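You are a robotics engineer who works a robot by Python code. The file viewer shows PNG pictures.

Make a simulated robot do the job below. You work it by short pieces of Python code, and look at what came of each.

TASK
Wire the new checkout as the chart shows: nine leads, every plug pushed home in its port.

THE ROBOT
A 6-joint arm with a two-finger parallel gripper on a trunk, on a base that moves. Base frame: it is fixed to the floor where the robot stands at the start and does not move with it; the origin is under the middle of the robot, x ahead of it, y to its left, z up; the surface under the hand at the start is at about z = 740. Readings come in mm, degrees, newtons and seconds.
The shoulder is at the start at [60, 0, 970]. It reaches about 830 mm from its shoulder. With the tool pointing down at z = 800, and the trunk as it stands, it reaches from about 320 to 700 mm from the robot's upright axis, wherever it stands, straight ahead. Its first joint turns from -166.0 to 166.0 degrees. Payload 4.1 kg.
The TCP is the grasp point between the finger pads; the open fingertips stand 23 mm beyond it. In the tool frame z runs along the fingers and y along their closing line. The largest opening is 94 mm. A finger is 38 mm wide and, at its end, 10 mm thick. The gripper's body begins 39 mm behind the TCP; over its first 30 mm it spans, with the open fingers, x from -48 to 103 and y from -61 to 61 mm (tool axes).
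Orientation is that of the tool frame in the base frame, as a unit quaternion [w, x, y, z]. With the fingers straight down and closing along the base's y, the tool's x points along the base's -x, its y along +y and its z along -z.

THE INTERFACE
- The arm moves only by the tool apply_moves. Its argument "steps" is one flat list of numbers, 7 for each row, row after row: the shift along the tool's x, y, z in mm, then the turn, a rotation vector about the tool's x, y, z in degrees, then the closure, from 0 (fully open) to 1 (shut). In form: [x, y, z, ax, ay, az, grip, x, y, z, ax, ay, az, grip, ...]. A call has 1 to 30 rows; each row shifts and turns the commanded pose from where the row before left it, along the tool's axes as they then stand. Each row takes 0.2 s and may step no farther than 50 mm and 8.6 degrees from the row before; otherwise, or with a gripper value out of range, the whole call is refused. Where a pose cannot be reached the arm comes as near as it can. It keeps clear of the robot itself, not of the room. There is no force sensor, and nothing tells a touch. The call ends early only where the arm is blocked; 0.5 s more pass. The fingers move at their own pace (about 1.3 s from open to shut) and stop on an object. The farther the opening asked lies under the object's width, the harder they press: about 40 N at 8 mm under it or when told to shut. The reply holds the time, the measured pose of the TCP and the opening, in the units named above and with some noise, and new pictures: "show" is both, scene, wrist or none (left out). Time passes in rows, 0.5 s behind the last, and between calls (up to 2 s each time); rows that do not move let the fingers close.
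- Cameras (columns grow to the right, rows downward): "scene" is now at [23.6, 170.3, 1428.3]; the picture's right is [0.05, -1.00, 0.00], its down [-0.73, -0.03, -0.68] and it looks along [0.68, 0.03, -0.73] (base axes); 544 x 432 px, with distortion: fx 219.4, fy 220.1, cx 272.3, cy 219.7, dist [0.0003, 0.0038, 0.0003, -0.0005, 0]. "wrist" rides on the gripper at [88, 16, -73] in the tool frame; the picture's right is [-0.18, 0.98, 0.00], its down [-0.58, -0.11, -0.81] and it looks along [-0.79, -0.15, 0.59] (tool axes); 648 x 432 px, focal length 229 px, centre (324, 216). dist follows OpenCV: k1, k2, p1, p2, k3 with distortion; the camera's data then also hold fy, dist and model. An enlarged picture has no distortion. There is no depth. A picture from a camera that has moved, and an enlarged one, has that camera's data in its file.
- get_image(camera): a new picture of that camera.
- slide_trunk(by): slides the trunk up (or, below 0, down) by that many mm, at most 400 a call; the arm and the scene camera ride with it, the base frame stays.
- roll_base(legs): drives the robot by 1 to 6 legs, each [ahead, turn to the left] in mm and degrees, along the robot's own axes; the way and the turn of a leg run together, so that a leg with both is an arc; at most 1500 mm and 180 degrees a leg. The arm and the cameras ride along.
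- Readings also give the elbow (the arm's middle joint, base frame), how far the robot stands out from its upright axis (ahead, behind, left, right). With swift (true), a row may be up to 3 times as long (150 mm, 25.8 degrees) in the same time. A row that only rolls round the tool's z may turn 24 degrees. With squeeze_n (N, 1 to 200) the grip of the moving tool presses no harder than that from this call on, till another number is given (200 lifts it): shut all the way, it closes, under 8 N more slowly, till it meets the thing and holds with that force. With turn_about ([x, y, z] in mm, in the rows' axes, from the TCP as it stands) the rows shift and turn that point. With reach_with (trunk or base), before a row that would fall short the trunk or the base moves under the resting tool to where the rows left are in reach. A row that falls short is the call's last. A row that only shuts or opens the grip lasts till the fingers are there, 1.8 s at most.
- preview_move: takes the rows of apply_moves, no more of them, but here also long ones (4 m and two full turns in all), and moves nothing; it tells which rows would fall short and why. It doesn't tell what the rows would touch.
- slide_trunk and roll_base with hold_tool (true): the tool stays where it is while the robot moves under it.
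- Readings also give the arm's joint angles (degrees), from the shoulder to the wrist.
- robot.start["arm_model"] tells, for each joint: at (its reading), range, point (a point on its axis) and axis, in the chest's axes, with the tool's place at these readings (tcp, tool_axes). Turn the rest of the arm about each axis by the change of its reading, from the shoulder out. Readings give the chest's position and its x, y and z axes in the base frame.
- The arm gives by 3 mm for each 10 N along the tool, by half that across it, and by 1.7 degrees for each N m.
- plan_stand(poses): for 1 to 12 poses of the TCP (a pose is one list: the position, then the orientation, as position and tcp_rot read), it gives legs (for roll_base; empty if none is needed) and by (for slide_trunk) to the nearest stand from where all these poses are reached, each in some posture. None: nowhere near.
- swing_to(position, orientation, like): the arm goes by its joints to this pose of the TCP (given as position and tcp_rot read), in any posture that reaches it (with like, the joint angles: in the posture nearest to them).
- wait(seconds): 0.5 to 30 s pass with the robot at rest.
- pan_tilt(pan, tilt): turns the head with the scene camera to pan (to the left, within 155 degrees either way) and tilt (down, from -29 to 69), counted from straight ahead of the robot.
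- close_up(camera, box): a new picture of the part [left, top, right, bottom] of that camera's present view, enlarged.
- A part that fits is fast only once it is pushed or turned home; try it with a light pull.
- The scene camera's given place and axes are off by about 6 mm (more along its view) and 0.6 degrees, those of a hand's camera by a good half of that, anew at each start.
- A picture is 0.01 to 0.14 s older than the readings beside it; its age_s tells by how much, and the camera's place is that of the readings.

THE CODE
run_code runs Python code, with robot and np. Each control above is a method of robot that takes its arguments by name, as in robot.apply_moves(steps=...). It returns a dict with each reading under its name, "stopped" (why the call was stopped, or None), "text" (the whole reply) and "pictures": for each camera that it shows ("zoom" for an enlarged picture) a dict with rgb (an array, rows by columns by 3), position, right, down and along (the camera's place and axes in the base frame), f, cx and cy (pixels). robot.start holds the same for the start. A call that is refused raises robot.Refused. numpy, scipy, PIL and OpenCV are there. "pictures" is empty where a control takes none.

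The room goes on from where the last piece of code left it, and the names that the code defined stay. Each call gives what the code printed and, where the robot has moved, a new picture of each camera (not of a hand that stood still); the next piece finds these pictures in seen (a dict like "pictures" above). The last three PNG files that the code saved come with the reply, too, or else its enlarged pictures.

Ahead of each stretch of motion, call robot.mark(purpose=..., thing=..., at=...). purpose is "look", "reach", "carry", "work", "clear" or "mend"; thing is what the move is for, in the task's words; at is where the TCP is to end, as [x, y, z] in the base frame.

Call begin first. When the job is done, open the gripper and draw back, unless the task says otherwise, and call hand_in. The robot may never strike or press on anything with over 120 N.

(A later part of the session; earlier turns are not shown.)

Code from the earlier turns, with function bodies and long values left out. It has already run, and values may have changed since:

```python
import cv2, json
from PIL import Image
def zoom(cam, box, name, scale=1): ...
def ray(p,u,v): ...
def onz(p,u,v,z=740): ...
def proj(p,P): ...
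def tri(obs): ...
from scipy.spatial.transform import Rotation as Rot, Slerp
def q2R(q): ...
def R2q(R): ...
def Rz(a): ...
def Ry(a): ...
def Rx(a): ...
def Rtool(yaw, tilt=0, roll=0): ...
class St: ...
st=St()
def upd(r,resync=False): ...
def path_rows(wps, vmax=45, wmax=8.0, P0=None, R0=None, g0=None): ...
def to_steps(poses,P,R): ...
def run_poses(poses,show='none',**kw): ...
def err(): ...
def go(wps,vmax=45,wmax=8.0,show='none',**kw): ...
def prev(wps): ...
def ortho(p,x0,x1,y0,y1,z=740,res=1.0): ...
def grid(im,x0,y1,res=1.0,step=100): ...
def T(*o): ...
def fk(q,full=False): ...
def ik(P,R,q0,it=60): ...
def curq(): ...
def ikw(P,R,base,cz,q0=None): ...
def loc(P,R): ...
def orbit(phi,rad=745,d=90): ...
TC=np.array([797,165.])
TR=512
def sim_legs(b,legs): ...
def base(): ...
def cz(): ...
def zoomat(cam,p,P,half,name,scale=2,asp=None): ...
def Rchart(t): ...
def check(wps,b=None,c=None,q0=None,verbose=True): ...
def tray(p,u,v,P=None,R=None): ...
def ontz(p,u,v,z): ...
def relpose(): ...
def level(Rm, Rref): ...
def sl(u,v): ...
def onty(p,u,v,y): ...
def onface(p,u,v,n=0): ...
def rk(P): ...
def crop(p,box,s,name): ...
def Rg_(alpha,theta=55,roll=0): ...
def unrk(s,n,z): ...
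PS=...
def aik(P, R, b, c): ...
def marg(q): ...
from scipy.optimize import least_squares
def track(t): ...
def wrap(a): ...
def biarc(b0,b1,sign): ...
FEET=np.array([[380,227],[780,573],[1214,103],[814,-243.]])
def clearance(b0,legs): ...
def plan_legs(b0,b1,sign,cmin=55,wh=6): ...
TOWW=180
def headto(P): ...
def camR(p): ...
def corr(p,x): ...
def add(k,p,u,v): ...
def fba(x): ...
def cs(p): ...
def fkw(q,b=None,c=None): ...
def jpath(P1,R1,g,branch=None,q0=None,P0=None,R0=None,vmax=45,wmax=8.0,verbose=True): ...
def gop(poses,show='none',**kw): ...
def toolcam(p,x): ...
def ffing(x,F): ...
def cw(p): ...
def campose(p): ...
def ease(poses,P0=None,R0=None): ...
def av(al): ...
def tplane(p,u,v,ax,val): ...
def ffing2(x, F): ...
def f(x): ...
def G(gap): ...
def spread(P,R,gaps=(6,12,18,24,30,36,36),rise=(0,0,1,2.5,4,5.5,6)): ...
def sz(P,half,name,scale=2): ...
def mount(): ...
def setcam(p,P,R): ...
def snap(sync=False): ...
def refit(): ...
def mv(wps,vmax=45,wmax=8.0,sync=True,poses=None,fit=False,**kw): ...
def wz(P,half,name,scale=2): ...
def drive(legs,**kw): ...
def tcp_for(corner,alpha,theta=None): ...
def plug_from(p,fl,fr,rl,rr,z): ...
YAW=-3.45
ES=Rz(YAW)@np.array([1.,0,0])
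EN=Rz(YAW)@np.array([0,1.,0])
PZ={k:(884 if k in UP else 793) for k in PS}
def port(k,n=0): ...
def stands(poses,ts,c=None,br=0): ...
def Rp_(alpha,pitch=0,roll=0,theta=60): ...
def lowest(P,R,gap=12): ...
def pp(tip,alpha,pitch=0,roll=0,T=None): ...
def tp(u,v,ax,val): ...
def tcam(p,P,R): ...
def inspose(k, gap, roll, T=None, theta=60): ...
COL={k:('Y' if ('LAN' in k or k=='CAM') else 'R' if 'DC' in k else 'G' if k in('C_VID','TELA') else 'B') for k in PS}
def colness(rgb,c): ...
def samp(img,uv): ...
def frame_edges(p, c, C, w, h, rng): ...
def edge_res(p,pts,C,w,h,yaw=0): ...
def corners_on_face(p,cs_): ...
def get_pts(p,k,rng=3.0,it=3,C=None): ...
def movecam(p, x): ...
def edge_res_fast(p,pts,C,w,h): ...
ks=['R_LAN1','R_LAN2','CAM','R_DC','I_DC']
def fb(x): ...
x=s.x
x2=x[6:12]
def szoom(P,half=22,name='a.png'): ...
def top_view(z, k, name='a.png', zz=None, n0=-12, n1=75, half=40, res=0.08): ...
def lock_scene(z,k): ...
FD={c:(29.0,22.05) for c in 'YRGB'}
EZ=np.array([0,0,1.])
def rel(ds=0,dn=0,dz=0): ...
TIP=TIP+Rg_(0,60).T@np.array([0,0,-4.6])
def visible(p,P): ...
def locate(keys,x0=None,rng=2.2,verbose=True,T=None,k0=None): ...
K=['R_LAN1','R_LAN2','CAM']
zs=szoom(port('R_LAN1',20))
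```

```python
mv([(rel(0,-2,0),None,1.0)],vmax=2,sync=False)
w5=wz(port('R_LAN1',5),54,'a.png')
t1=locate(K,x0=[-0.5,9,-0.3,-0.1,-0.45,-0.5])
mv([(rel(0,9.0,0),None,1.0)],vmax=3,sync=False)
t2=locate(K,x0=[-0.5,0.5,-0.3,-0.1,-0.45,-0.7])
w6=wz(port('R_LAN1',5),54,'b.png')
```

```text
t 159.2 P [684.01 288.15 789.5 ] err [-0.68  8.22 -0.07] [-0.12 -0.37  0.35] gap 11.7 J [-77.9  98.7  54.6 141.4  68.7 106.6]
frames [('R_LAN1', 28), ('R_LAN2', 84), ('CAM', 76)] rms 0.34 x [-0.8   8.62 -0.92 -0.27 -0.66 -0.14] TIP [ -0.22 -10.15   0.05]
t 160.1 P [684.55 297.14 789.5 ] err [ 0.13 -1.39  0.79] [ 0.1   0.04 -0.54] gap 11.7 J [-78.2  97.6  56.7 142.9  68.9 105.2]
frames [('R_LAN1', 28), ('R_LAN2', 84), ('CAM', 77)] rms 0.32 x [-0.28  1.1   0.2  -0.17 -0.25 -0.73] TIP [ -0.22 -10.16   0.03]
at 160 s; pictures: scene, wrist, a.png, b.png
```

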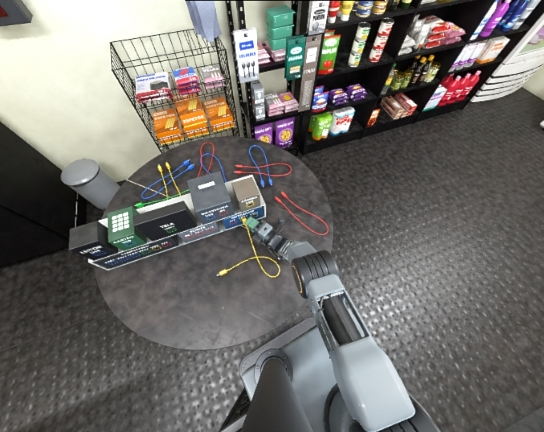

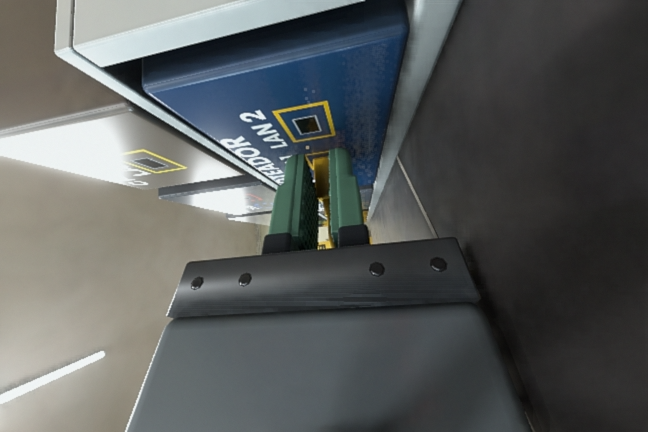

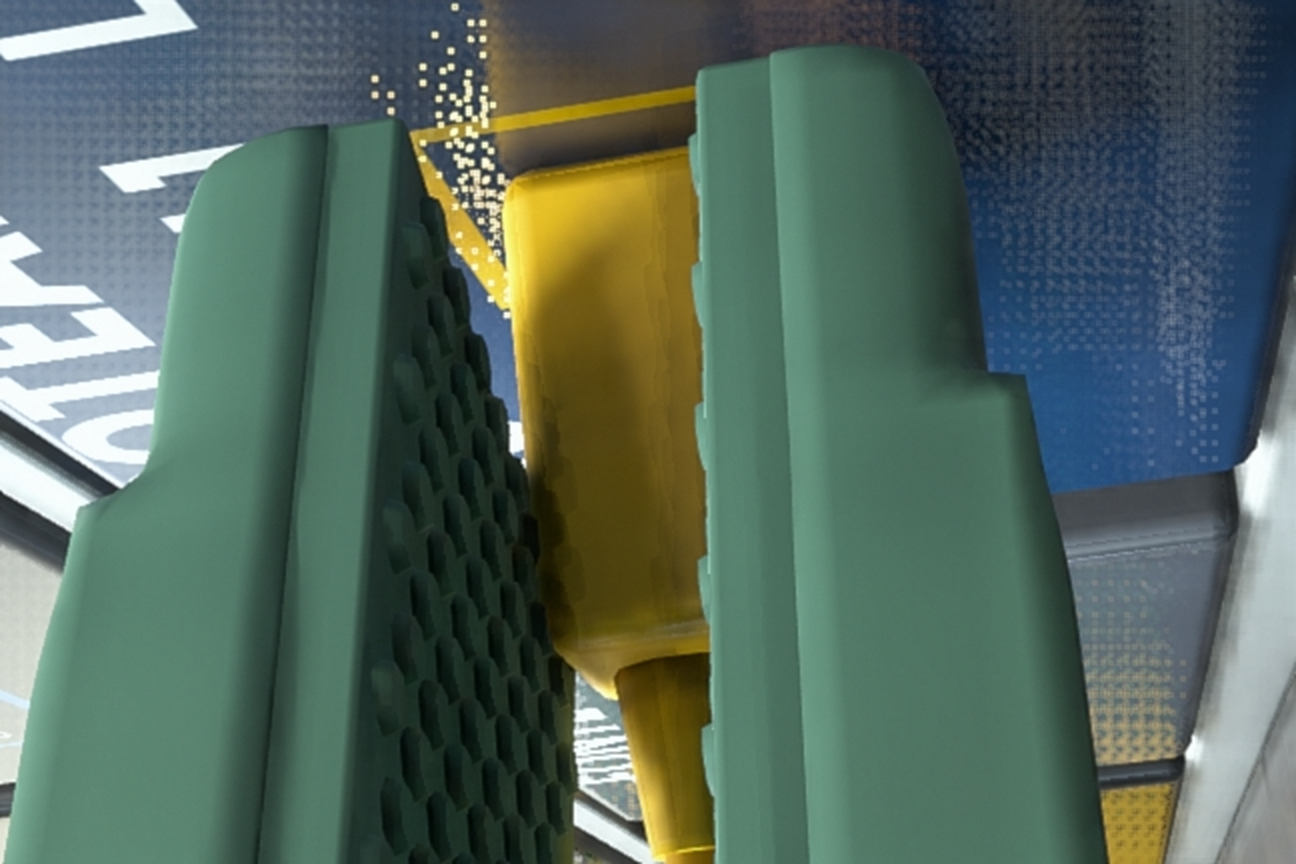

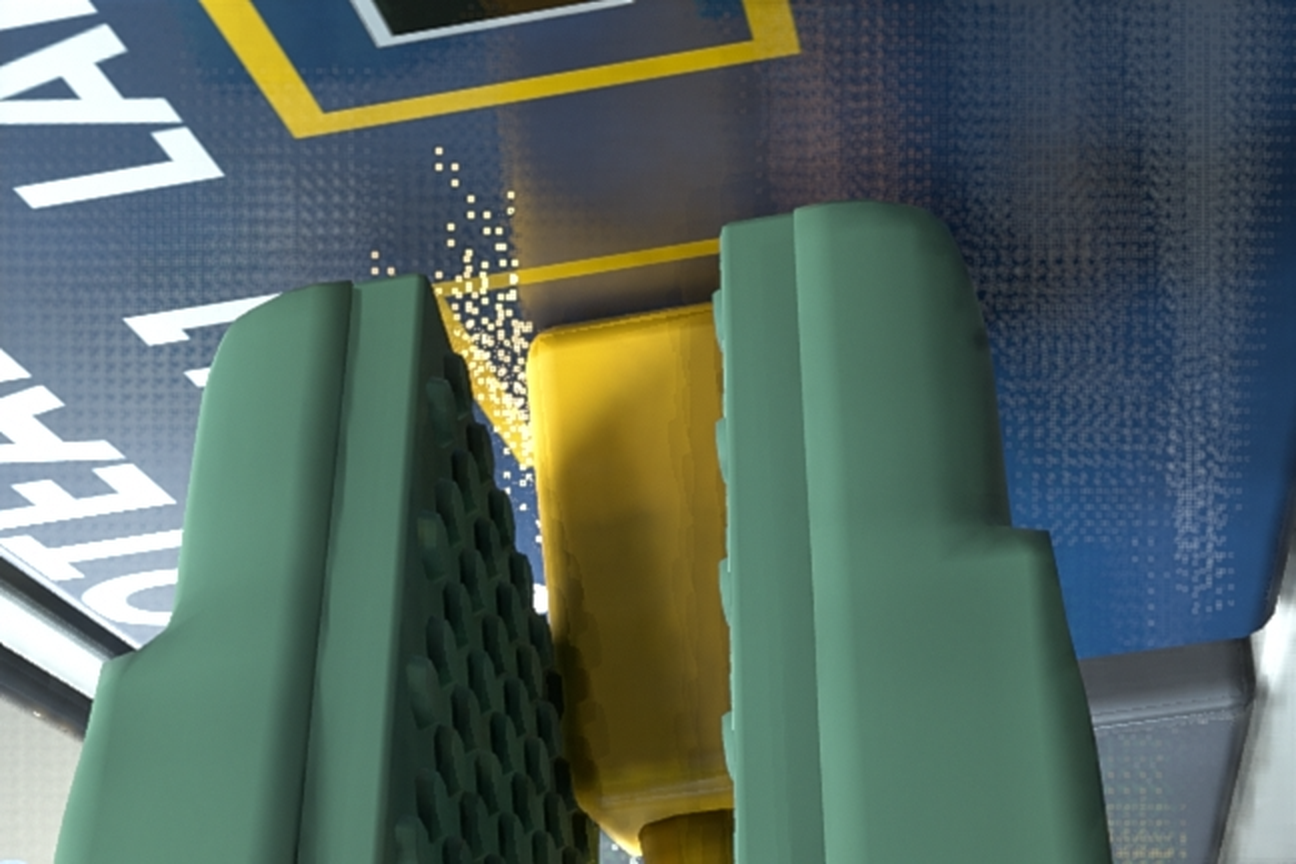

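```python
def release(gap=20,back=45,up=60,relax=1.2,what='the plug'):
    P0=rel(0,-relax,0); zt=st.R[:,2].copy()
    robot.mark(purpose='clear', thing=what, at=list(P0-(back+20)*zt+up*EZ))
    return mv([(P0,None,1.0),(P0,None,G(gap)),(P0-back*zt,None,G(gap),15),(P0-(back+20)*zt+up*EZ,None,G(gap),30)])
release(what='the yellow plug in router LAN 1')
s1=sz([780,420,760],70,'a.png')
```

```text
t 162.5 P [655.43 354.08 849.5 ] err [ 0.82 -1.    0.2 ] [ 0.25  0.04 -0.09] gap 19.5 J [-73.4  81.3  84.2 139.5  78.7  99.4]
at 162 s; pictures: scene, wrist, a.png
```

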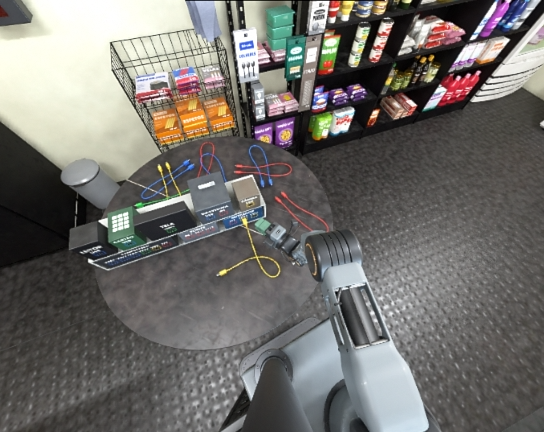

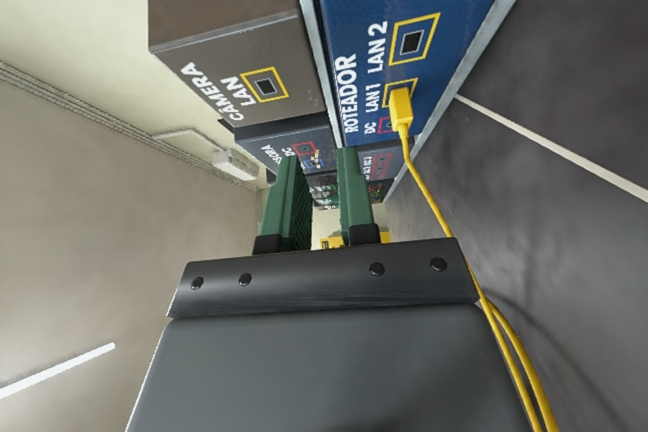

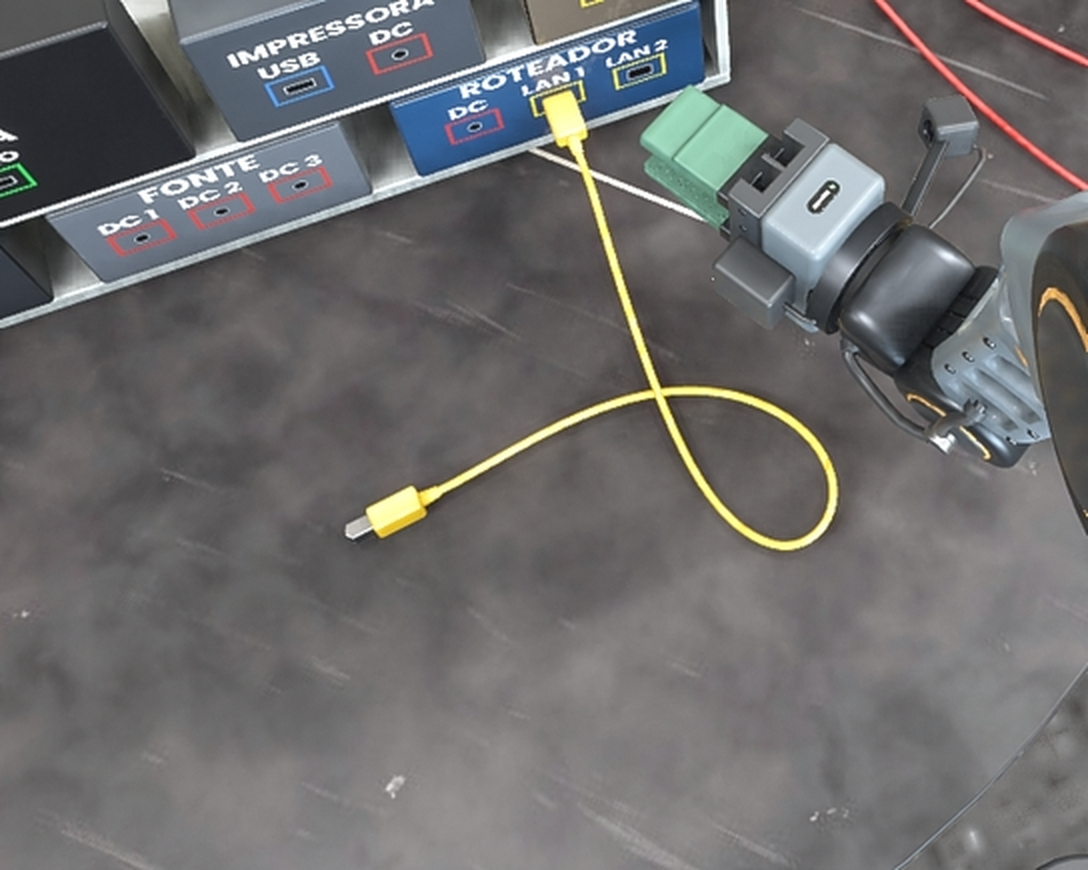

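```python
HW=19.0; ZT=737.7
DIM={'Y':dict(L=24,W=12.5,H=18,tl=10.5),'B':dict(L=24,W=11,H=18,tl=10.5),'G':dict(L=24,W=11,H=20,tl=10.5),'R':dict(L=24,W=13,H=13,tl=10)}
THR={'Y':22,'R':45,'B':55,'G':70}
def body_pts(c,W=None,L=None,H=None):
    d=DIM[c]; L=d['L'] if L is None else L; W=d['W'] if W is None else W; H=d['H'] if H is None else H
    if c=='R':
        a=np.linspace(0,2*np.pi,24,endpoint=False)
        return np.array([[x,W/2*np.cos(t),W/2*np.sin(t)] for x in(0,-L) for t in a])
    r=0.7; P=[]
    for x,sx in((0,1),(-L,-1)):
        for sy in(-1,1):
            for sz_ in(-1,1):
                p=np.array([x,sy*W/2,sz_*H/2]); s=np.array([sx,sy,sz_])
                for i in range(3):
                    o=s*r; o[i]=0; P.append(p-o)
    return np.array(P)
def hull_dist(uv,pts):
    h=cv2.convexHull(uv.astype(np.float32),returnPoints=False).ravel(); V=uv[h]; E=np.roll(V,-1,0)-V
    Ln=np.linalg.norm(E,axis=1); ok=Ln>1e-6; V=V[ok]; N=np.c_[E[ok,1],-E[ok,0]]/Ln[ok,None]
    if np.mean(((V.mean(0)-V)*N).sum(1))>0: N=-N
    return np.max(((pts[:,None,:]-V[None])*N[None]).sum(2),1),V
def color_contour(p,c,seed,thr=None):
    m=(cv2.GaussianBlur(colness(p['rgb'],c),(0,0),0.8)>(THR[c] if thr is None else thr)).astype(np.uint8)
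    m=cv2.morphologyEx(m,cv2.MORPH_CLOSE,np.ones((5,5),np.uint8))
    cn,_=cv2.findContours(m,cv2.RETR_EXTERNAL,cv2.CHAIN_APPROX_NONE)
    cn=[k for k in cn if cv2.contourArea(k)>600]
    k=max(cn,key=lambda k:cv2.pointPolygonTest(k,tuple(map(float,seed)),True))
    mm=np.zeros_like(m); cv2.drawContours(mm,[k],-1,1,-1)
    return k[:,0,:].astype(float)+0.5,mm
def fit_plug(p,c,sh,al,flat=False,name='a.png',free=False,thr=None):
    d=DIM[c]; zc=ZT+(d['W'] if flat or c=='R' else d['H'])/2; roll=90 if flat else 0
    sh=np.r_[sh[:2],zc]
    pts,mm=color_contour(p,c,proj(p,sh-12*av(al)),thr)
    px=np.linalg.norm(proj(p,sh)-proj(p,sh+av(al)))
    k=int(px*8)|1; op=cv2.morphologyEx(mm,cv2.MORPH_OPEN,cv2.getStructuringElement(cv2.MORPH_ELLIPSE,(k,k)))
    n,lab,stt,cen=cv2.connectedComponentsWithStats(op); seed=proj(p,sh-12*av(al))
    if n>1:
        i=1+np.argmin(np.linalg.norm(cen[1:]-seed,axis=1)); sh=onz(p,cen[i][0]+.5,cen[i][1]+.5,zc)+12*av(al)
    def model(x):
        B=body_pts(c,W=d['W']+x[3],L=d['L']+x[4])@(Rz(x[2])@Rx(roll)).T+[x[0],x[1],zc]; return proj(p,B)
    x=np.array([sh[0],sh[1],al,0,0.])
    for lim in (4,2,1.0):
        dd,_=hull_dist(model(x),pts); use=pts[np.abs(dd)<lim*px]
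        x=least_squares(lambda x:np.r_[hull_dist(model(x),use)[0]+0.5,x[3:]*(2 if free or lim<2 else 100)],x,loss='cauchy',f_scale=1.5,x_scale=[1,1,3,1,1]).x
    dd,V=hull_dist(model(x),pts)
    im=p['rgb'].copy(); cv2.polylines(im,[np.int32(V*16-8)],True,(255,0,255),1,cv2.LINE_AA,4)
    if name: Image.fromarray(im).save(name)
    print('plug shoulder',x[:2],'alpha %.1f dW %.2f dL %.2f inliers %d'%(x[2],x[3],x[4],(np.abs(dd)<1.5).sum()))
    return np.array([x[0],x[1],zc]),x[2]
def scene_plug(z,tip,rear,h=752):
    a=onz(z,tip[0]/2,tip[1]/2,h); b=onz(z,rear[0]/2,rear[1]/2,h); al=np.degrees(np.arctan2(*(a-b)[[1,0]]))
    sh=(a+b)/2+6.7*av(al); print('scene plug',sh,'%.1f'%al,'len %.1f'%np.linalg.norm(a-b)); return sh,al
def pregrasp(sh,al,c,branch=0,gap=36,flat=False,h=36,via=None,th=None,fit=True):
    P,R=tcp_for(np.r_[sh[:2],ZT+h]-22*av(al),al,th)
    pre=path_rows(via) if via else []
    if pre: 
        q0=min(aik(pre[-1][0],pre[-1][1],base(),cz()),key=lambda q:np.abs(q-curq()).sum())
        ps=pre+jpath(P+[0,0,35],R,G(gap),branch=branch,q0=q0,P0=pre[-1][0],R0=pre[-1][1])
    else: ps=jpath(P+[0,0,35],R,G(gap),branch=branch)
    print('lowest on the way %.0f'%min(min(lowest(p,Rr,gap)) for p,Rr,g in ps))
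    mv([(P,R,G(gap))],poses=ps,fit=True)
    st.wf=wz(np.r_[sh[:2],750]-6*av(al),60,'a.png',1)
    if fit: return fit_plug(st.wf,c,sh,al,flat)
sh,al=scene_plug(s1,(348,533),(420,498))
robot.mark(purpose='reach', thing='the other plug of the yellow lead (camera LAN)', at=list(sh+[0,0,20]))
sh,al=pregrasp(sh,al,'Y')
```

```text
scene plug [872.52 423.92 752.  ] 2.7 len 38.4
q [-73.4  81.3  84.2 139.5  78.7  99.4] -> [-88.05  76.27  72.63  72.45  65.24  34.66] rows 18 marg 15 minz 837
lowest on the way 787
t 167.1 P [840.13 422.42 801.65] err [-0.63 -1.72  1.62] [ 0.08 -0.14  0.09] gap 35.5 J [-87.7  82.5  66.2  72.2  65.4  34.9]
refit n=10 [-0.17 -0.5   0.34  0.01 -0.03 -0.03]
plug shoulder [873.07 427.08] alpha 3.1 dW 0.18 dL 1.09 inliers 459
at 167 s; pictures: scene, wrist, a.png
```

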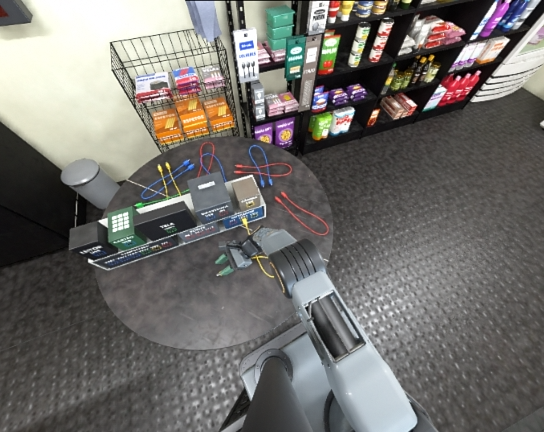

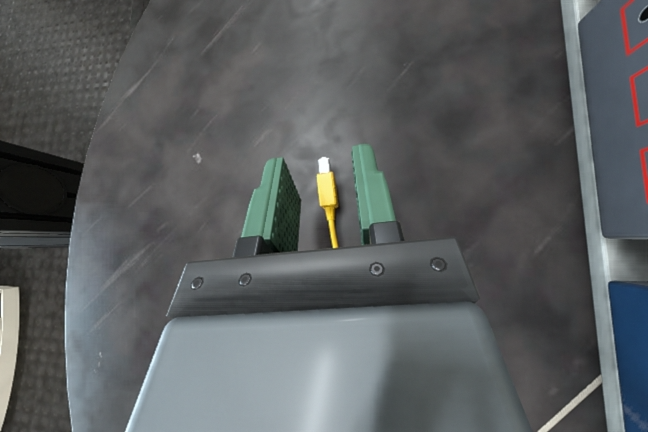

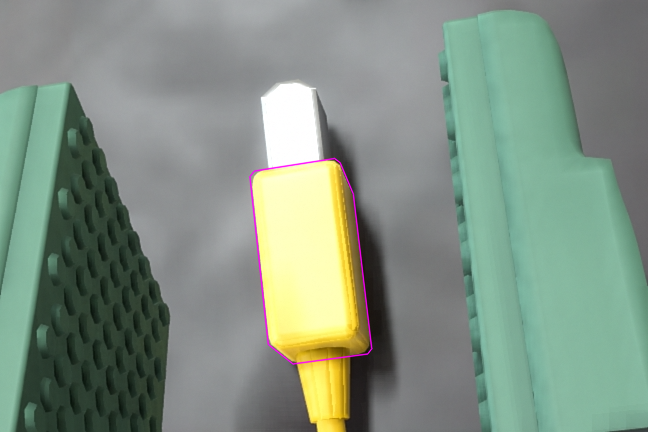

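```python
DIM['Y']['L']=25; DIM['Y']['W']=12.6
def grasp(sh,al,c,back=21.5,clear=2.5,gap=28,th=None):
    global SH,TIP
    P,R=tcp_for(np.r_[sh[:2],ZT+clear]-back*av(al),al,th)
    S=aik(P,R,base(),cz()); assert S
    mv([(P+[0,0,9],R,G(gap)),(P,R,G(gap),8)],vmax=25)
    mv([(P,R,1.0)],sync=False)
    SH=R.T@(sh-P); TIP=R.T@(sh+DIM[c]['tl']*av(al)-P); print('TIP',TIP)
    st.wg=wz(sh-4*av(al),54,'g.png',1)
def small(names,out,h=432):
    ims=[Image.open(n) for n in names]; ims=[i.resize((int(i.width*h/i.height),h),Image.LANCZOS) for i in ims]
    W=sum(i.width for i in ims); o=Image.new('RGB',(W,h)); x=0
    for i in ims: o.paste(i,(x,0)); x+=i.width
    import os
    for n in names: os.remove(n)
    o.save(out)
grasp(sh,al,'Y')
P1,R1=inspose('CAM',14,90)
robot.mark(purpose='carry', thing='the yellow plug, to the camera LAN port', at=list(P1))
wps=[pp(sh+[0,0,50],al,0,0)+(1.0,),pp([800,400,880],-35,0,45)+(1.0,),pp([690,335,890],-88,0,88)+(1.0,),(P1,R1,1.0,20)]
check(wps)
mv(wps,vmax=30)
K=['CAM','R_LAN2','I_DC']
t=locate(K,x0=[-0.4,1.5,0,-0.1,-0.35,-0.7],rng=3.5)
w2=wz(port('CAM',8),70,'w.png',1)
zs=szoom(port('CAM',20)); top_view(zs,'CAM','t.png',n1=55)
small(['g.png','w.png','t.png'],'a.png')
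```

```text
t 168.2 P [841.2  425.34 768.15] err [ 0.46 -0.05 -0.41] [ 0.13 -0.09  0.25] gap 27.7 J [-87.9  88.8  60.1  72.   65.6  34.6]
t 169.2 P [841.2  425.34 768.15] err [ 0.39 -0.63 -0.54] [ 0.05 -0.05  0.17] gap 12.0 J [-87.8  88.7  60.2  71.9  65.6  34.6]
TIP [ 2.63  0.   47.46]
margin 25 err 0.0 maxjump 6 minJ5 65 [-73.96  78.1   81.52 138.98  74.33 103.21]
t 174.5 P [651.4  320.72 881.92] err [ 0.17  0.28 -0.04] [-0.19  0.38  0.16] gap 11.7 J [-73.6  78.   81.2 138.6  74.1 103.1]
frames [('CAM', 84), ('R_LAN2', 84)] rms 0.17 x [ 0.8   2.49  0.24 -0.45  0.18 -0.51] TIP [ 0.31 15.39  0.29]
at 175 s; pictures: scene, wrist, a.png
```

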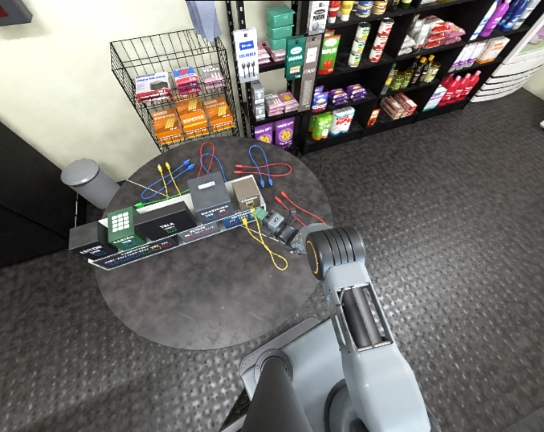

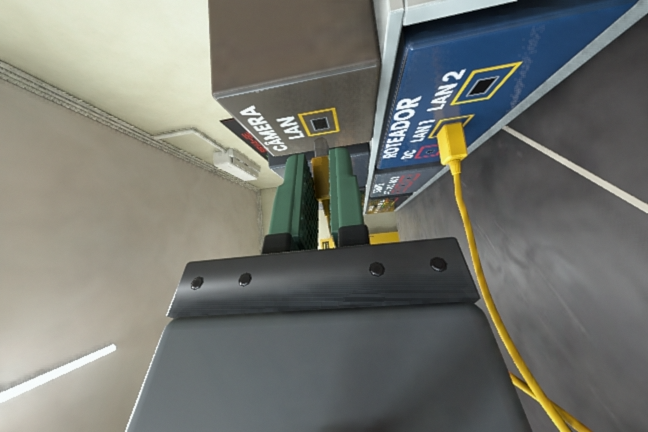

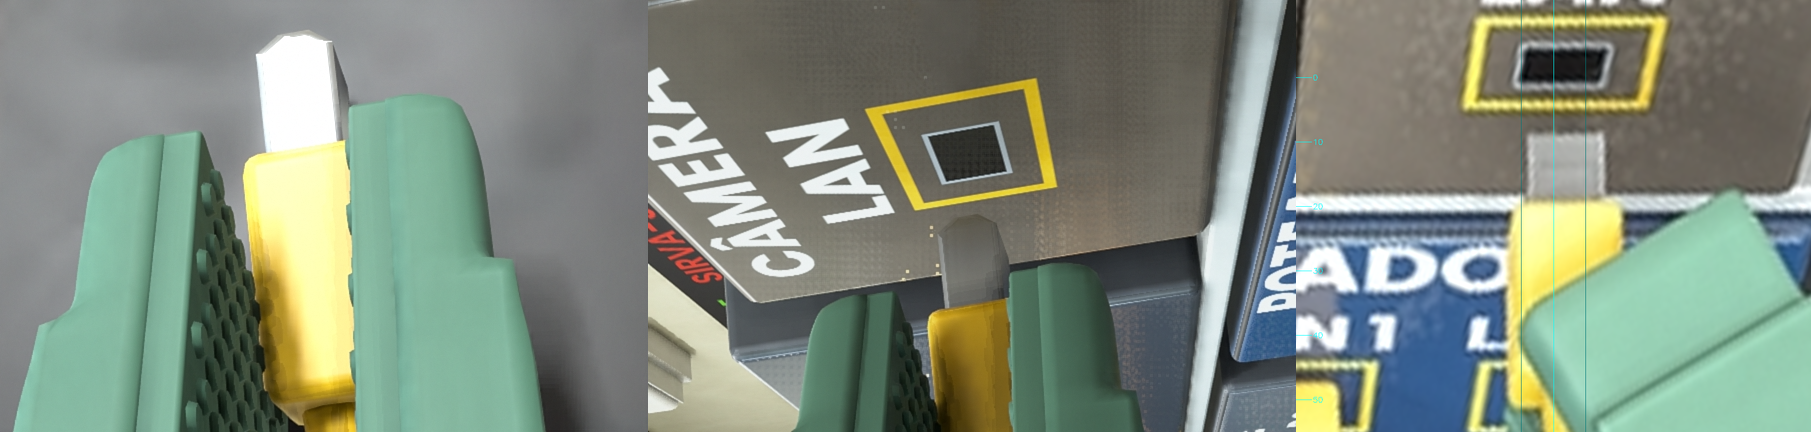

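```python
def ring_pts(k,inset):
    w,h=FD[COL[k]]; w=w/2-inset; h=h/2-inset; t=np.linspace(-1,1,9)
    return port(k)+np.concatenate([np.outer(t*w,ES)+h*EZ,np.outer(t*w,ES)-h*EZ,np.outer(t*h,EZ)+w*ES,np.outer(t*h,EZ)-w*ES])
def coarse(keys,x0,rs=(0,),rn=np.arange(-3,3.1,0.5),rz=(-1,-0.5,0,0.5,1)):
    p=st.W; c=movecam(p,x0); ks_=[k for k in keys if visible(c,port(k))]
    imgs={k:colness(p['rgb'],COL[k]) for k in ks_}; R_={k:(ring_pts(k,1.0),ring_pts(k,-1.2),ring_pts(k,3.2)) for k in ks_}; best=(-1e9,None)
    for a in rs:
        for b in rn:
            for d in rz:
                sh_=a*ES+b*EN+d*EZ; sc=0
                for k in ks_:
                    v=[samp(imgs[k],proj(c,Q-sh_)) for Q in R_[k]]; sc+=np.mean(np.clip(v[0]-np.maximum(v[1],v[2]),0,80))
                if sc>best[0]: best=(sc,(a,b,d))
    x=np.array(x0,float); x[:3]+=best[1]; return x
def loc2(K,big=False,lag=(-3,3.1),**kw):
    x0=coarse(K,st.x,rs=np.arange(-6,6.1,1.5) if big else (0,),rn=np.arange(-6,6.1,0.75) if big else np.arange(*lag,0.5),rz=np.arange(-4,4.1,1) if big else (-1,-0.5,0,0.5,1))
    return locate(K,x0=x0,**kw)
def insert(K,t,c,what,over=7.5,ds=0,dz=0):
    tl=DIM[c]['tl']; s0,z0=t[0]+ds,t[2]+dz
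    robot.mark(purpose='work', thing='push home and try '+what, at=list(rel(-s0,-t[1]-tl,-z0)))
    P0=rel(-s0,-t[1],-z0); xn=st.x[1]   # commanded place with the tip at the face
    mv([(P0+3*EN,None,1.0,6),(P0-5.5*EN,None,1.0,3)],sync=False)
    t1=loc2(K,lag=(-2,6.1))
    if t1 is None or t1[1]>-2.8:
        print('NOT ENTERED'); wz(port(K[0],5),54,'a.png'); return False
    st.P0=P0
    mv([(P0-(tl+over)*EN,None,1.0,3)],sync=False)
    t2=loc2(K,lag=(-1,10.1))
    mv([(P0-(tl-2.0)*EN,None,1.0,3.5)],sync=False)
    t3=loc2(K,lag=(-11,0))
    wz(port(K[0],8),54,'w.png',1); top_view(szoom(port(K[0],20)),K[0],'t.png',n1=55); small(['w.png','t.png'],'a.png')
    return t2,t3
res=insert(K,t,'Y','the yellow plug in the camera LAN port')
```

```text
t 176.3 P [649.83 299.89 881.64] err [-0.29  1.98 -0.15] [-0.02  0.42  0.37] gap 11.8 J [-73.9  80.   75.6 137.9  71.3 105.7]
frames [('CAM', 50), ('R_LAN2', 84)] rms 0.21 x [ 0.67  3.88  0.01 -0.36  0.14 -0.32] TIP [ 0.07 -3.68 -0.24]
t 177.7 P [649.08 287.41 881.64] err [ 1.09  9.37 -0.38] [-0.04  0.24  0.77] gap 11.8 J [-73.9  81.1  73.  137.1  70.3 107.1]
frames [('CAM', 19), ('R_LAN2', 84)] rms 0.52 x [-0.19 10.51 -0.59 -0.39 -0.26 -0.02] TIP [-0.6  -8.81  0.17]
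t 178.6 P [649.65 296.9  881.64] err [ 1.16 -0.54  0.02] [-0.17  0.45  0.19] gap 11.8 J [-74.1  80.6  74.  138.2  70.5 106.2]
frames [('CAM', 19), ('R_LAN2', 84)] rms 0.54 x [ 0.31  2.31 -0.85 -0.55 -0.3  -0.57] TIP [-0.7  -8.8   0.19]
at 179 s; pictures: scene, wrist, a.png
```

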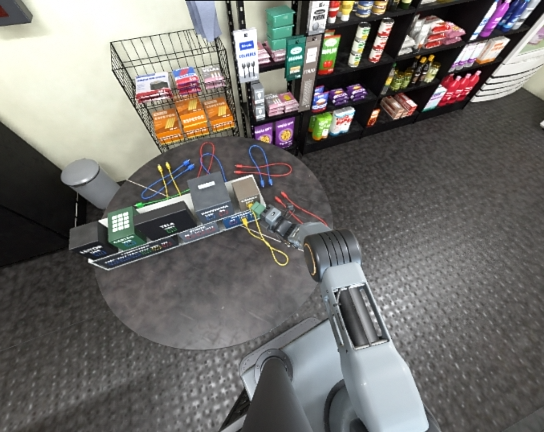

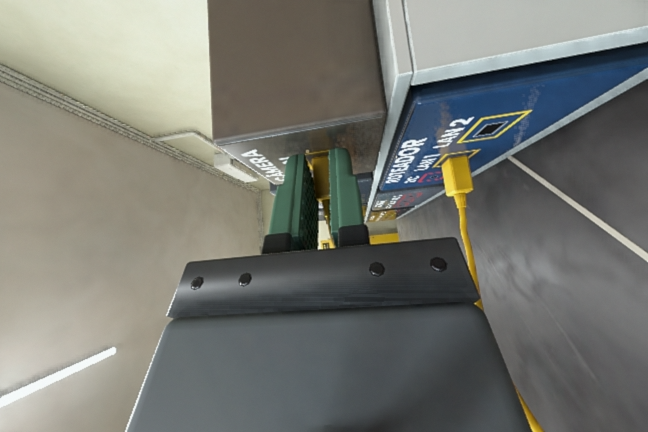

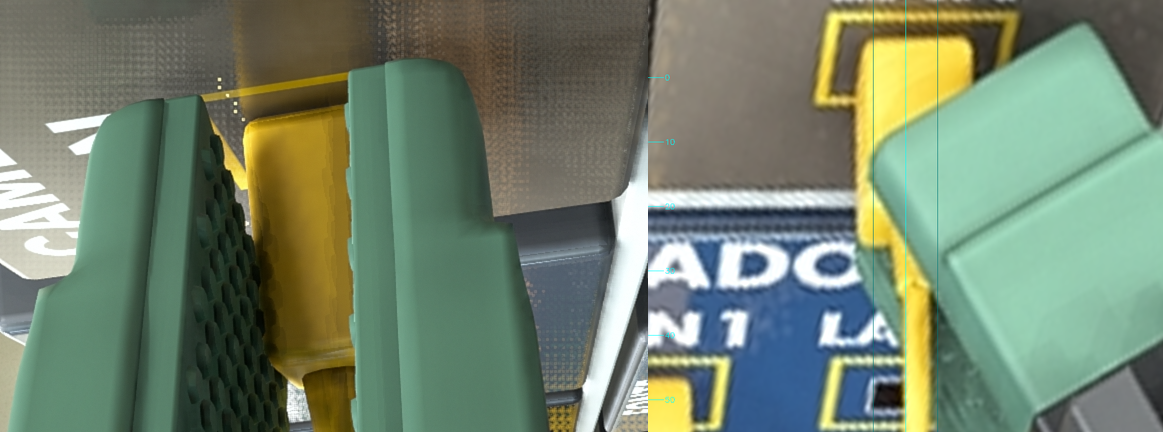

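```python
mv([(rel(0,2,0),None,1.0)],vmax=2,sync=False)
t3=loc2(K,lag=(-4,1))
if t3[1]<-8.3: release(relax=2,what='the yellow plug in the camera LAN port')
s1=sz([600,330,760],90,'a.png')
```

```text
t 179.1 P [649.77 298.89 881.64] err [ 0.96 -2.71  0.69] [0.01 0.51 0.01] gap 11.8 J [-74.1  80.2  74.6 138.4  70.5 106. ]
frames [('CAM', 20), ('R_LAN2', 84)] rms 0.61 x [ 0.19  0.77 -0.71 -0.55 -0.3  -0.71] TIP [-0.97 -8.67  0.31]
t 181.4 P [620.6  355.04 941.64] err [ 3.61 -0.48  0.6 ] [-0.17  0.07 -0.07] gap 19.6 J [-69.1  66.   95.6 134.8  77.  102.9]
at 181 s; pictures: scene, wrist, a.png
```

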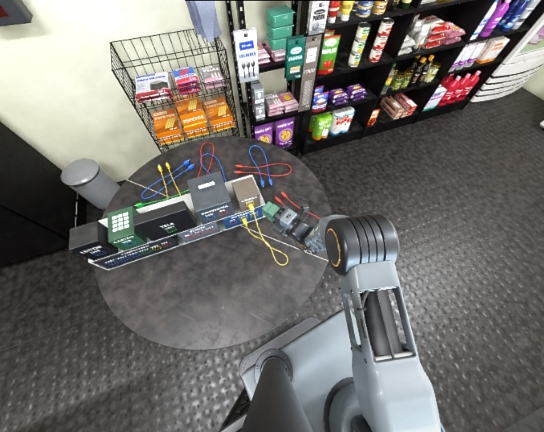

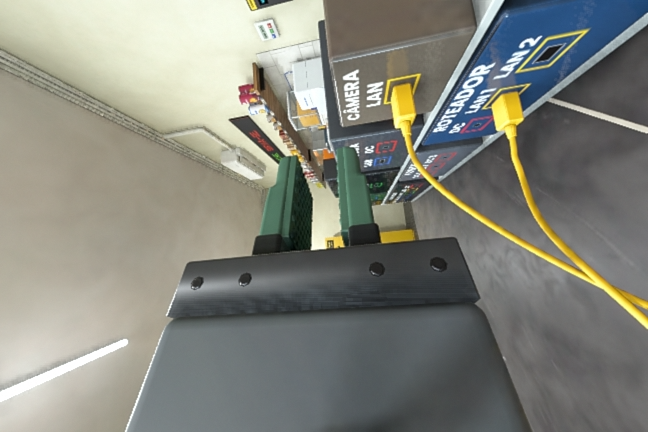

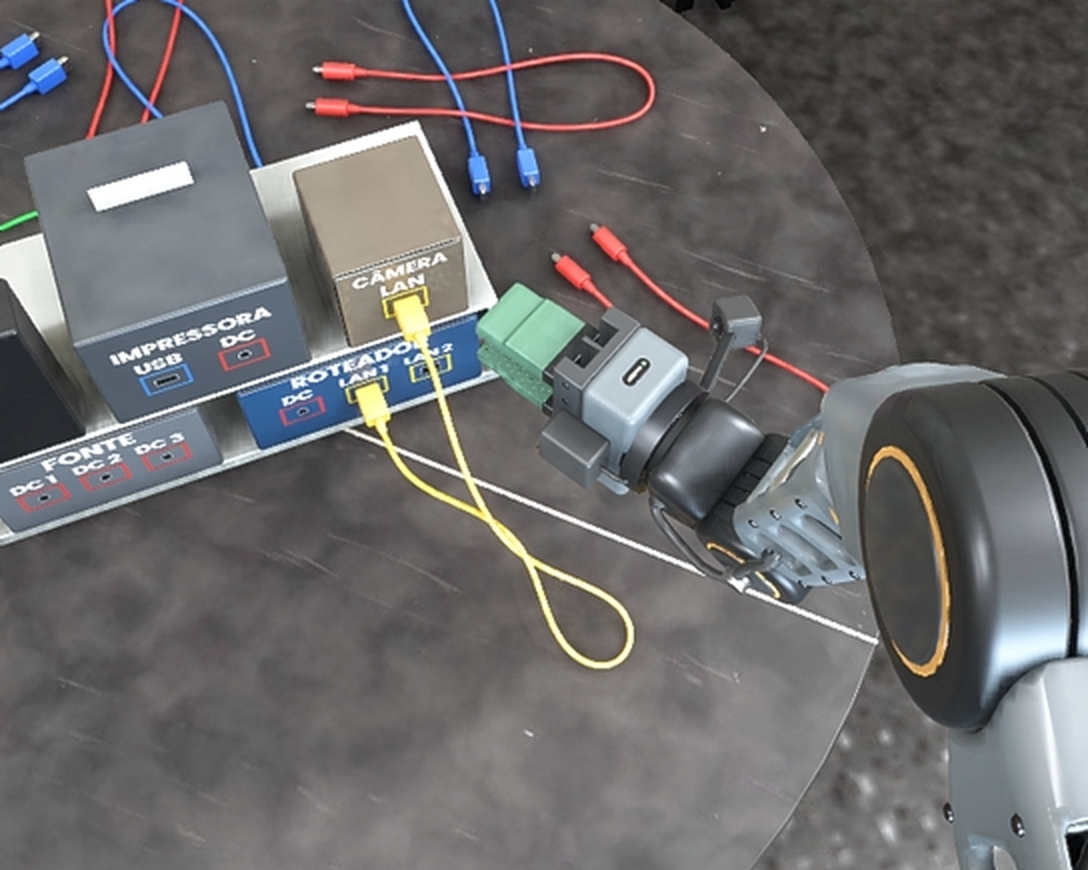

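```python
for c_ in 'Y': DIM[c_]['tl']=10.5
sh,al=scene_plug(s1,(592,227),(622,257),746)
TIPtop=np.array([2.6,0,47.5])
stands([tcp_for(np.r_[sh[:2],740]-21.5*av(al),al)],range(100,130,5))
stands([inspose('R_DC',-12,0,TIPtop),inspose('R_DC',60,0,TIPtop),inspose('F_DC3',-12,0,TIPtop),inspose('F_DC3',60,0,TIPtop),tcp_for(unrk(300,150,740),-70),pp(unrk(300,60,1300),-80,T=TIPtop),pp(unrk(300,220,1150),-80,T=TIPtop)],range(40,80,5))
```

```text
scene plug [483.9  182.17 746.  ] -76.1 len 36.5
100 [663. 923. 190.] ['8'] [-63. 104.  27. 103.  27.  59.]
105 [598. 909. 195.] ['24'] [-64.  93.  50. 133.  29.  31.]
110 [534. 889. 200.] ['13'] [-66.  87.  64. 151.  33.  16.]
115 [472. 863. 205.] ['0'] [-68.  84.  74. 164.  38.   7.]
120 [412. 832. 210.] ['-11'] [-70.  81.  82. 175.  43.   2.]
125 [355. 796. 215.] ['-10'] [ -73.   79.   88. -175.   48.   -1.]
40 [1444.  764.  162.] ['x', 'x', 'x', '14', '9', '21', '42'] 
45 [1380.  785.  162.] ['x', 'x', '13', '33', '27', '43', '46'] 
50 [1316.  806.  162.] ['x', '21', '30', '38', '33', '44', '34'] 
55 [1252.  827.  162.] ['14', '33', '31', '37', '37', '37', '23'] [-61.  97.  32.  91.  37.  64.]
60 [1188.  847.  162.] ['29', '36', '27', '25', '35', '29', '15'] [-67.  88.  51. 110.  34.  45.]
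65 [1124.  868.  162.] ['28', '31', '16', '13', '26', '21', '10'] [-74.  84.  61. 125.  33.  33.]
70 [1061.  889.  162.] ['22', '19', '4', '2', '16', '12', '7'] [-81.  81.  66. 139.  32.  24.]
75 [996. 909. 165.] ['11', '8', '-7', '-7', '9', '6', '6'] [-85.  80.  70. 152.  32.  15.]
at 181 s; pictures: none, as the robot has not moved
```

```python
def carry_rel(P,R,b1):
    # the pose that, after the base has gone to b1, becomes (P,R)
    b0=base(); D=Rz(b0[2]-b1[2]); return D@(np.array(P,float)-[b1[0],b1[1],0])+[b0[0],b0[1],0],D@R
def goto(t,sign=None,b1=None,cmin=55):
    b1=track(t) if b1 is None else np.array(b1,float); b0=base()
    fw=(b1[:2]-b0[:2])@av((b0[2]+wrap(b1[2]-b0[2])/2))[:2]
    legs=plan_legs(b0,b1,np.sign(fw) if sign is None else sign,cmin=cmin)
    return drive(legs)
def plan_legs(b0,b1,sign,cmin=55,wh=3):
    d=np.linalg.norm(np.array(b1[:2])-b0[:2]); dh=wrap(b1[2]-b0[2])
    tow=np.array([[x,y] for x in np.linspace(-256,-80,4) for y in (-TOWW,0,TOWW)])
    def cost(legs):
        b=np.array(b0,float); pen=[]
        for s,t in legs:
            for i in range(6):
                b=sim_legs(b,[[s/6,t/6]]); R2=Rz(b[2])[:2,:2]
                c1=np.min(np.linalg.norm(tow@R2.T+b[:2]-TC,axis=1))-TR
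                ff=np.abs((FEET-b[:2])@R2)-[256,268]; c2=np.min(np.linalg.norm(np.maximum(ff,0),axis=1))
                pen+= [8*max(0,cmin-c1),8*max(0,cmin-c2)]
        return np.r_[b[:2]-b1[:2],wh*wrap(b[2]-b1[2]),pen]
    s1_=least_squares(lambda x:cost([x]),[sign*d,dh+0.01]); legs=[list(s1_.x)]
    if np.linalg.norm(s1_.fun)>22:
        x=least_squares(lambda x:np.r_[cost([x[:2],x[2:]]),0.1*(x[0]-x[2]),0.3*(x[1]-x[3])],[sign*d/2,dh/2+0.01,sign*d/2,dh/2+0.01]).x
        legs=[list(x[:2]),list(x[2:])]
    legs=[[round(float(a)),round(float(b),1)] for a,b in legs]
    print('legs',legs,'end',sim_legs(b0,legs),'target',np.array(b1),'clear',clearance(b0,legs))
    return legs
robot.mark(purpose='reach', thing='a plug of the near red lead (router DC)', at=list(sh+[0,0,20]))
P,R=tcp_for(np.r_[sh[:2],1010]-60*av(al),al)
Pr,Rr=carry_rel(P,R,track(106))
ps=jpath(Pr,Rr,G(36),branch=0); print([np.round(p[0]) for p in ps[::3]],min(min(lowest(p,R_,36)) for p,R_,g in ps))
mv([],poses=ps)
goto(106)
st.hist=st.hist[-1:]
sh,al=pregrasp(sh,al,'R')
```

```text
q [-69.1  66.   95.6 134.8  77.  102.9] -> [-62.8   44.83  92.98 123.74  26.2   40.16] rows 13 marg 21 minz 947
[array([613., 348., 947.]), array([586., 333., 963.]), array([554., 323., 984.]), array([ 517.,  319., 1008.]), array([ 476.,  322., 1038.])] 889.5860678172969
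t 184.9 P [ 476.06  322.31 1037.95] err [ 1.68 -0.1   0.31] [0.07 0.15 0.25] gap 35.9 J [-62.7  44.8  92.5 122.7  25.9  41.1]
legs [[152, 13.2]] end [ 584.44  909.16 -163.4 ] target [584.76 905.17 196.  ] clear (85, 97)
t 186.5 base [584.4, 914.7, -162.9] pos [480.5, 254.0, 1038.9] None []
refit n=1 [ 0.57 -0.24  0.33 -0.07 -0.01 -0.02]
q [-62.7  44.7  92.6 122.8  25.9  41.1] -> [-63.58  79.68  64.11 135.47  29.12  28.58] rows 6 marg 24 minz 837
lowest on the way 810
t 189.0 P [476.11 213.64 801.65] err [0.74 2.05 1.08] [0.22 0.02 0.06] gap 35.9 J [-63.1  85.2  59.4 135.   29.8  28.3]
refit n=2 [ 0.41  1.33  0.49  0.15 -0.01  0.03]
plug shoulder [483.62 179.45] alpha -76.5 dW 0.19 dL 1.86 inliers 459
at 189 s; pictures: scene, wrist, a.png
```

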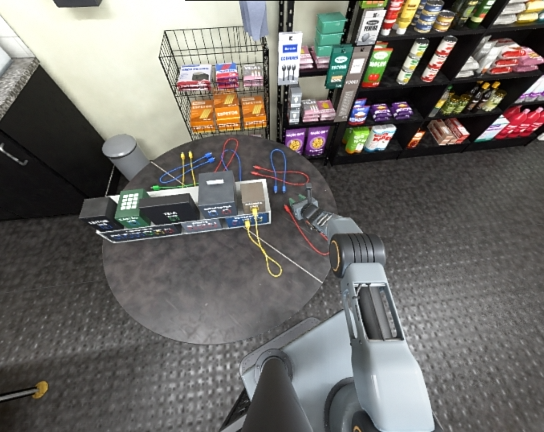

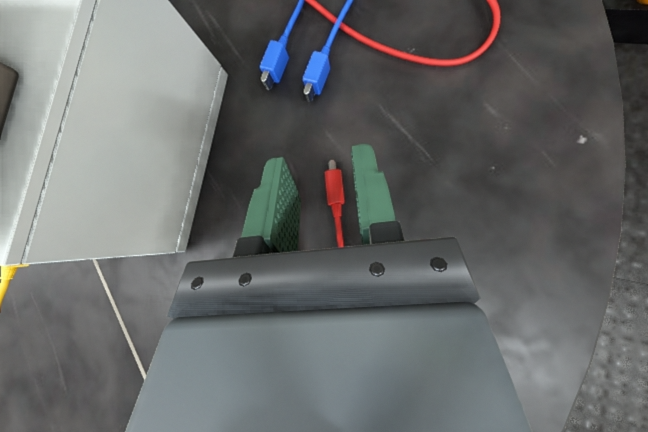

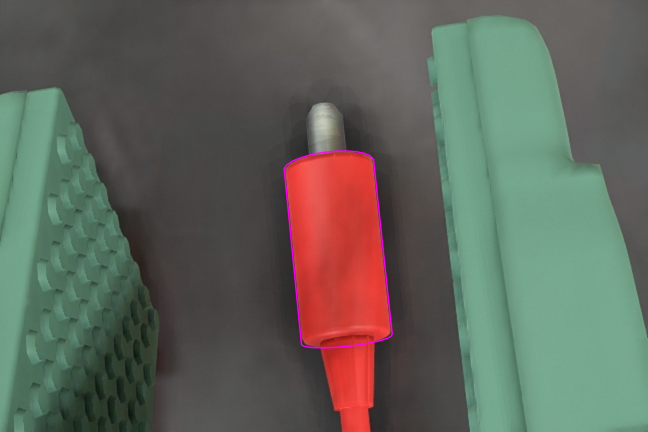

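```python
DIM['R'].update(L=25.6,W=13.1,H=13.1,tl=9.5)
grasp(sh,al,'R',back=19.8,clear=1.8)
Image.open('g.png').save('a.png')
robot.mark(purpose='carry', thing='the red lead, to router DC', at=list(inspose('R_DC',15,0)[0]))
b1=track(60)
Pe,Re=pp(unrk(300,70,1365),-80); Pr,Rr=carry_rel(Pe,Re,b1); print(Pr,Rr[:,2])
wps=[pp(sh+[-3,12,70],al)+(1.0,),pp([500,270,1000],-68)+(1.0,),(Pr,Rr,1.0)]
check(wps)
```

```text
t 190.2 P [476.55 208.83 767.45] err [ 0.95 -0.8   0.18] [-0.27  0.21 -0.03] gap 27.7 J [-63.4  93.6  48.5 133.8  28.   30.5]
t 191.2 P [476.55 208.83 767.45] err [ 1.03 -0.94  0.14] [-0.26  0.13  0.02] gap 11.2 J [-63.4  93.6  48.5 133.7  28.   30.6]
TIP [-0.28  0.   46.02]
[ 635.86  351.53 1388.25] [ 0.61 -0.61 -0.5 ]
margin 25 err 0.2 maxjump 12 minJ5 30 [-72.77  11.85  80.34  52.24  51.05 114.19]
at 191 s; pictures: scene, wrist, g.png, a.png
```

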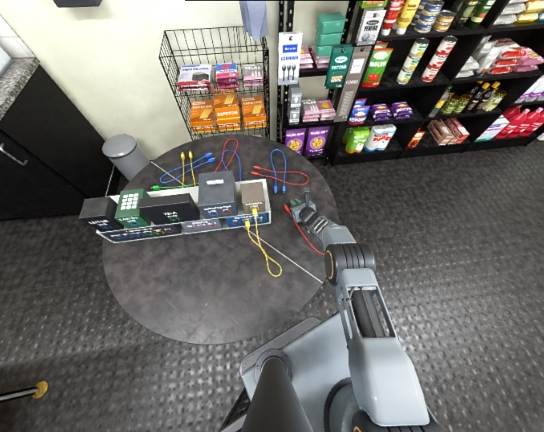

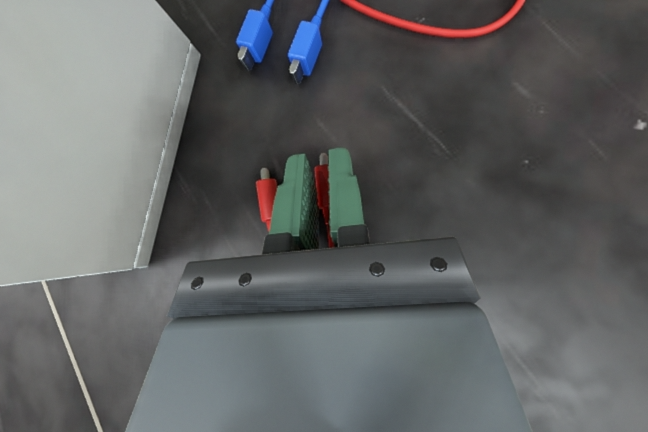

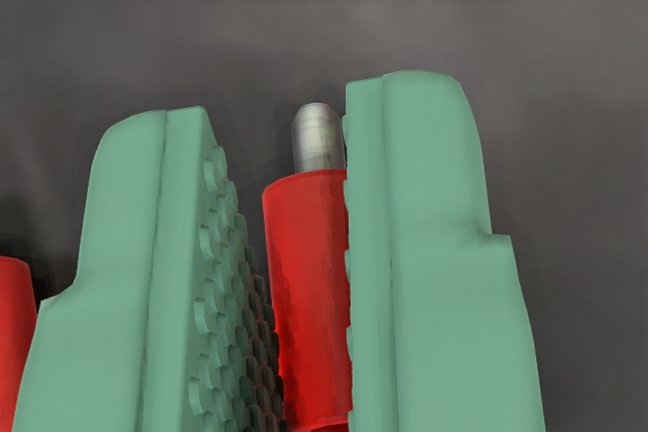

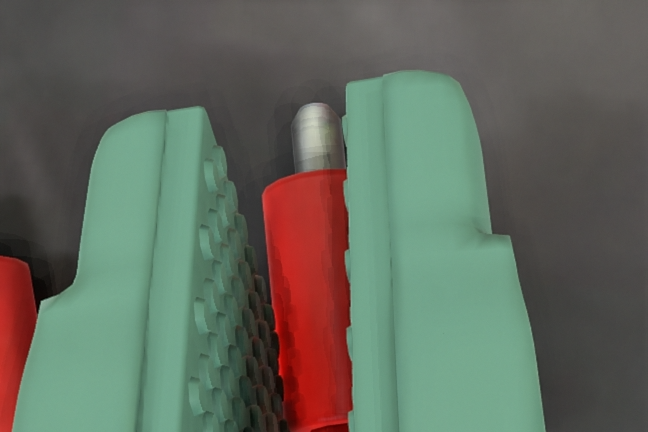

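```python
Pe,Re=pp(unrk(300,120,1420),-80); Pr,Rr=carry_rel(Pe,Re,b1)
wps=[pp(sh+[-3,12,70],al)+(1.0,),pp([500,240,1000],-68)+(1.0,),pp([535,270,1310],-58)+(1.0,),(Pr,Rr,1.0,25)]
check(wps)
mv(wps,vmax=40)
goto(60)
S=headto(unrk(230,150,760))
s1=sz(unrk(250,170,900),100,'a.png')
```

```text
margin 25 err 0.2 maxjump 12 minJ5 30 [-68.95   5.17  79.26  49.8   58.91 118.62]
t 196.5 P [ 609.55  394.05 1443.25] err [ 0.86  1.25 -1.34] [-0.2   0.23  0.11] gap 11.2 J [-68.5   4.5  80.3  50.2  59.1 117.6]
legs [[-303, -28.8], [-315, -6.9]] end [1188.17  847.7  -198.5 ] target [1188.32  847.48  162.  ] clear (74, 100)
t 200.8 base [1189.1, 838.7, 160.8] pos [903.2, 408.8, 1442.8] None []
refit n=1 [-0.21 -0.03 -0.4  -0.05  0.04 -0.02]
at 202 s; pictures: scene, wrist, a.png
```

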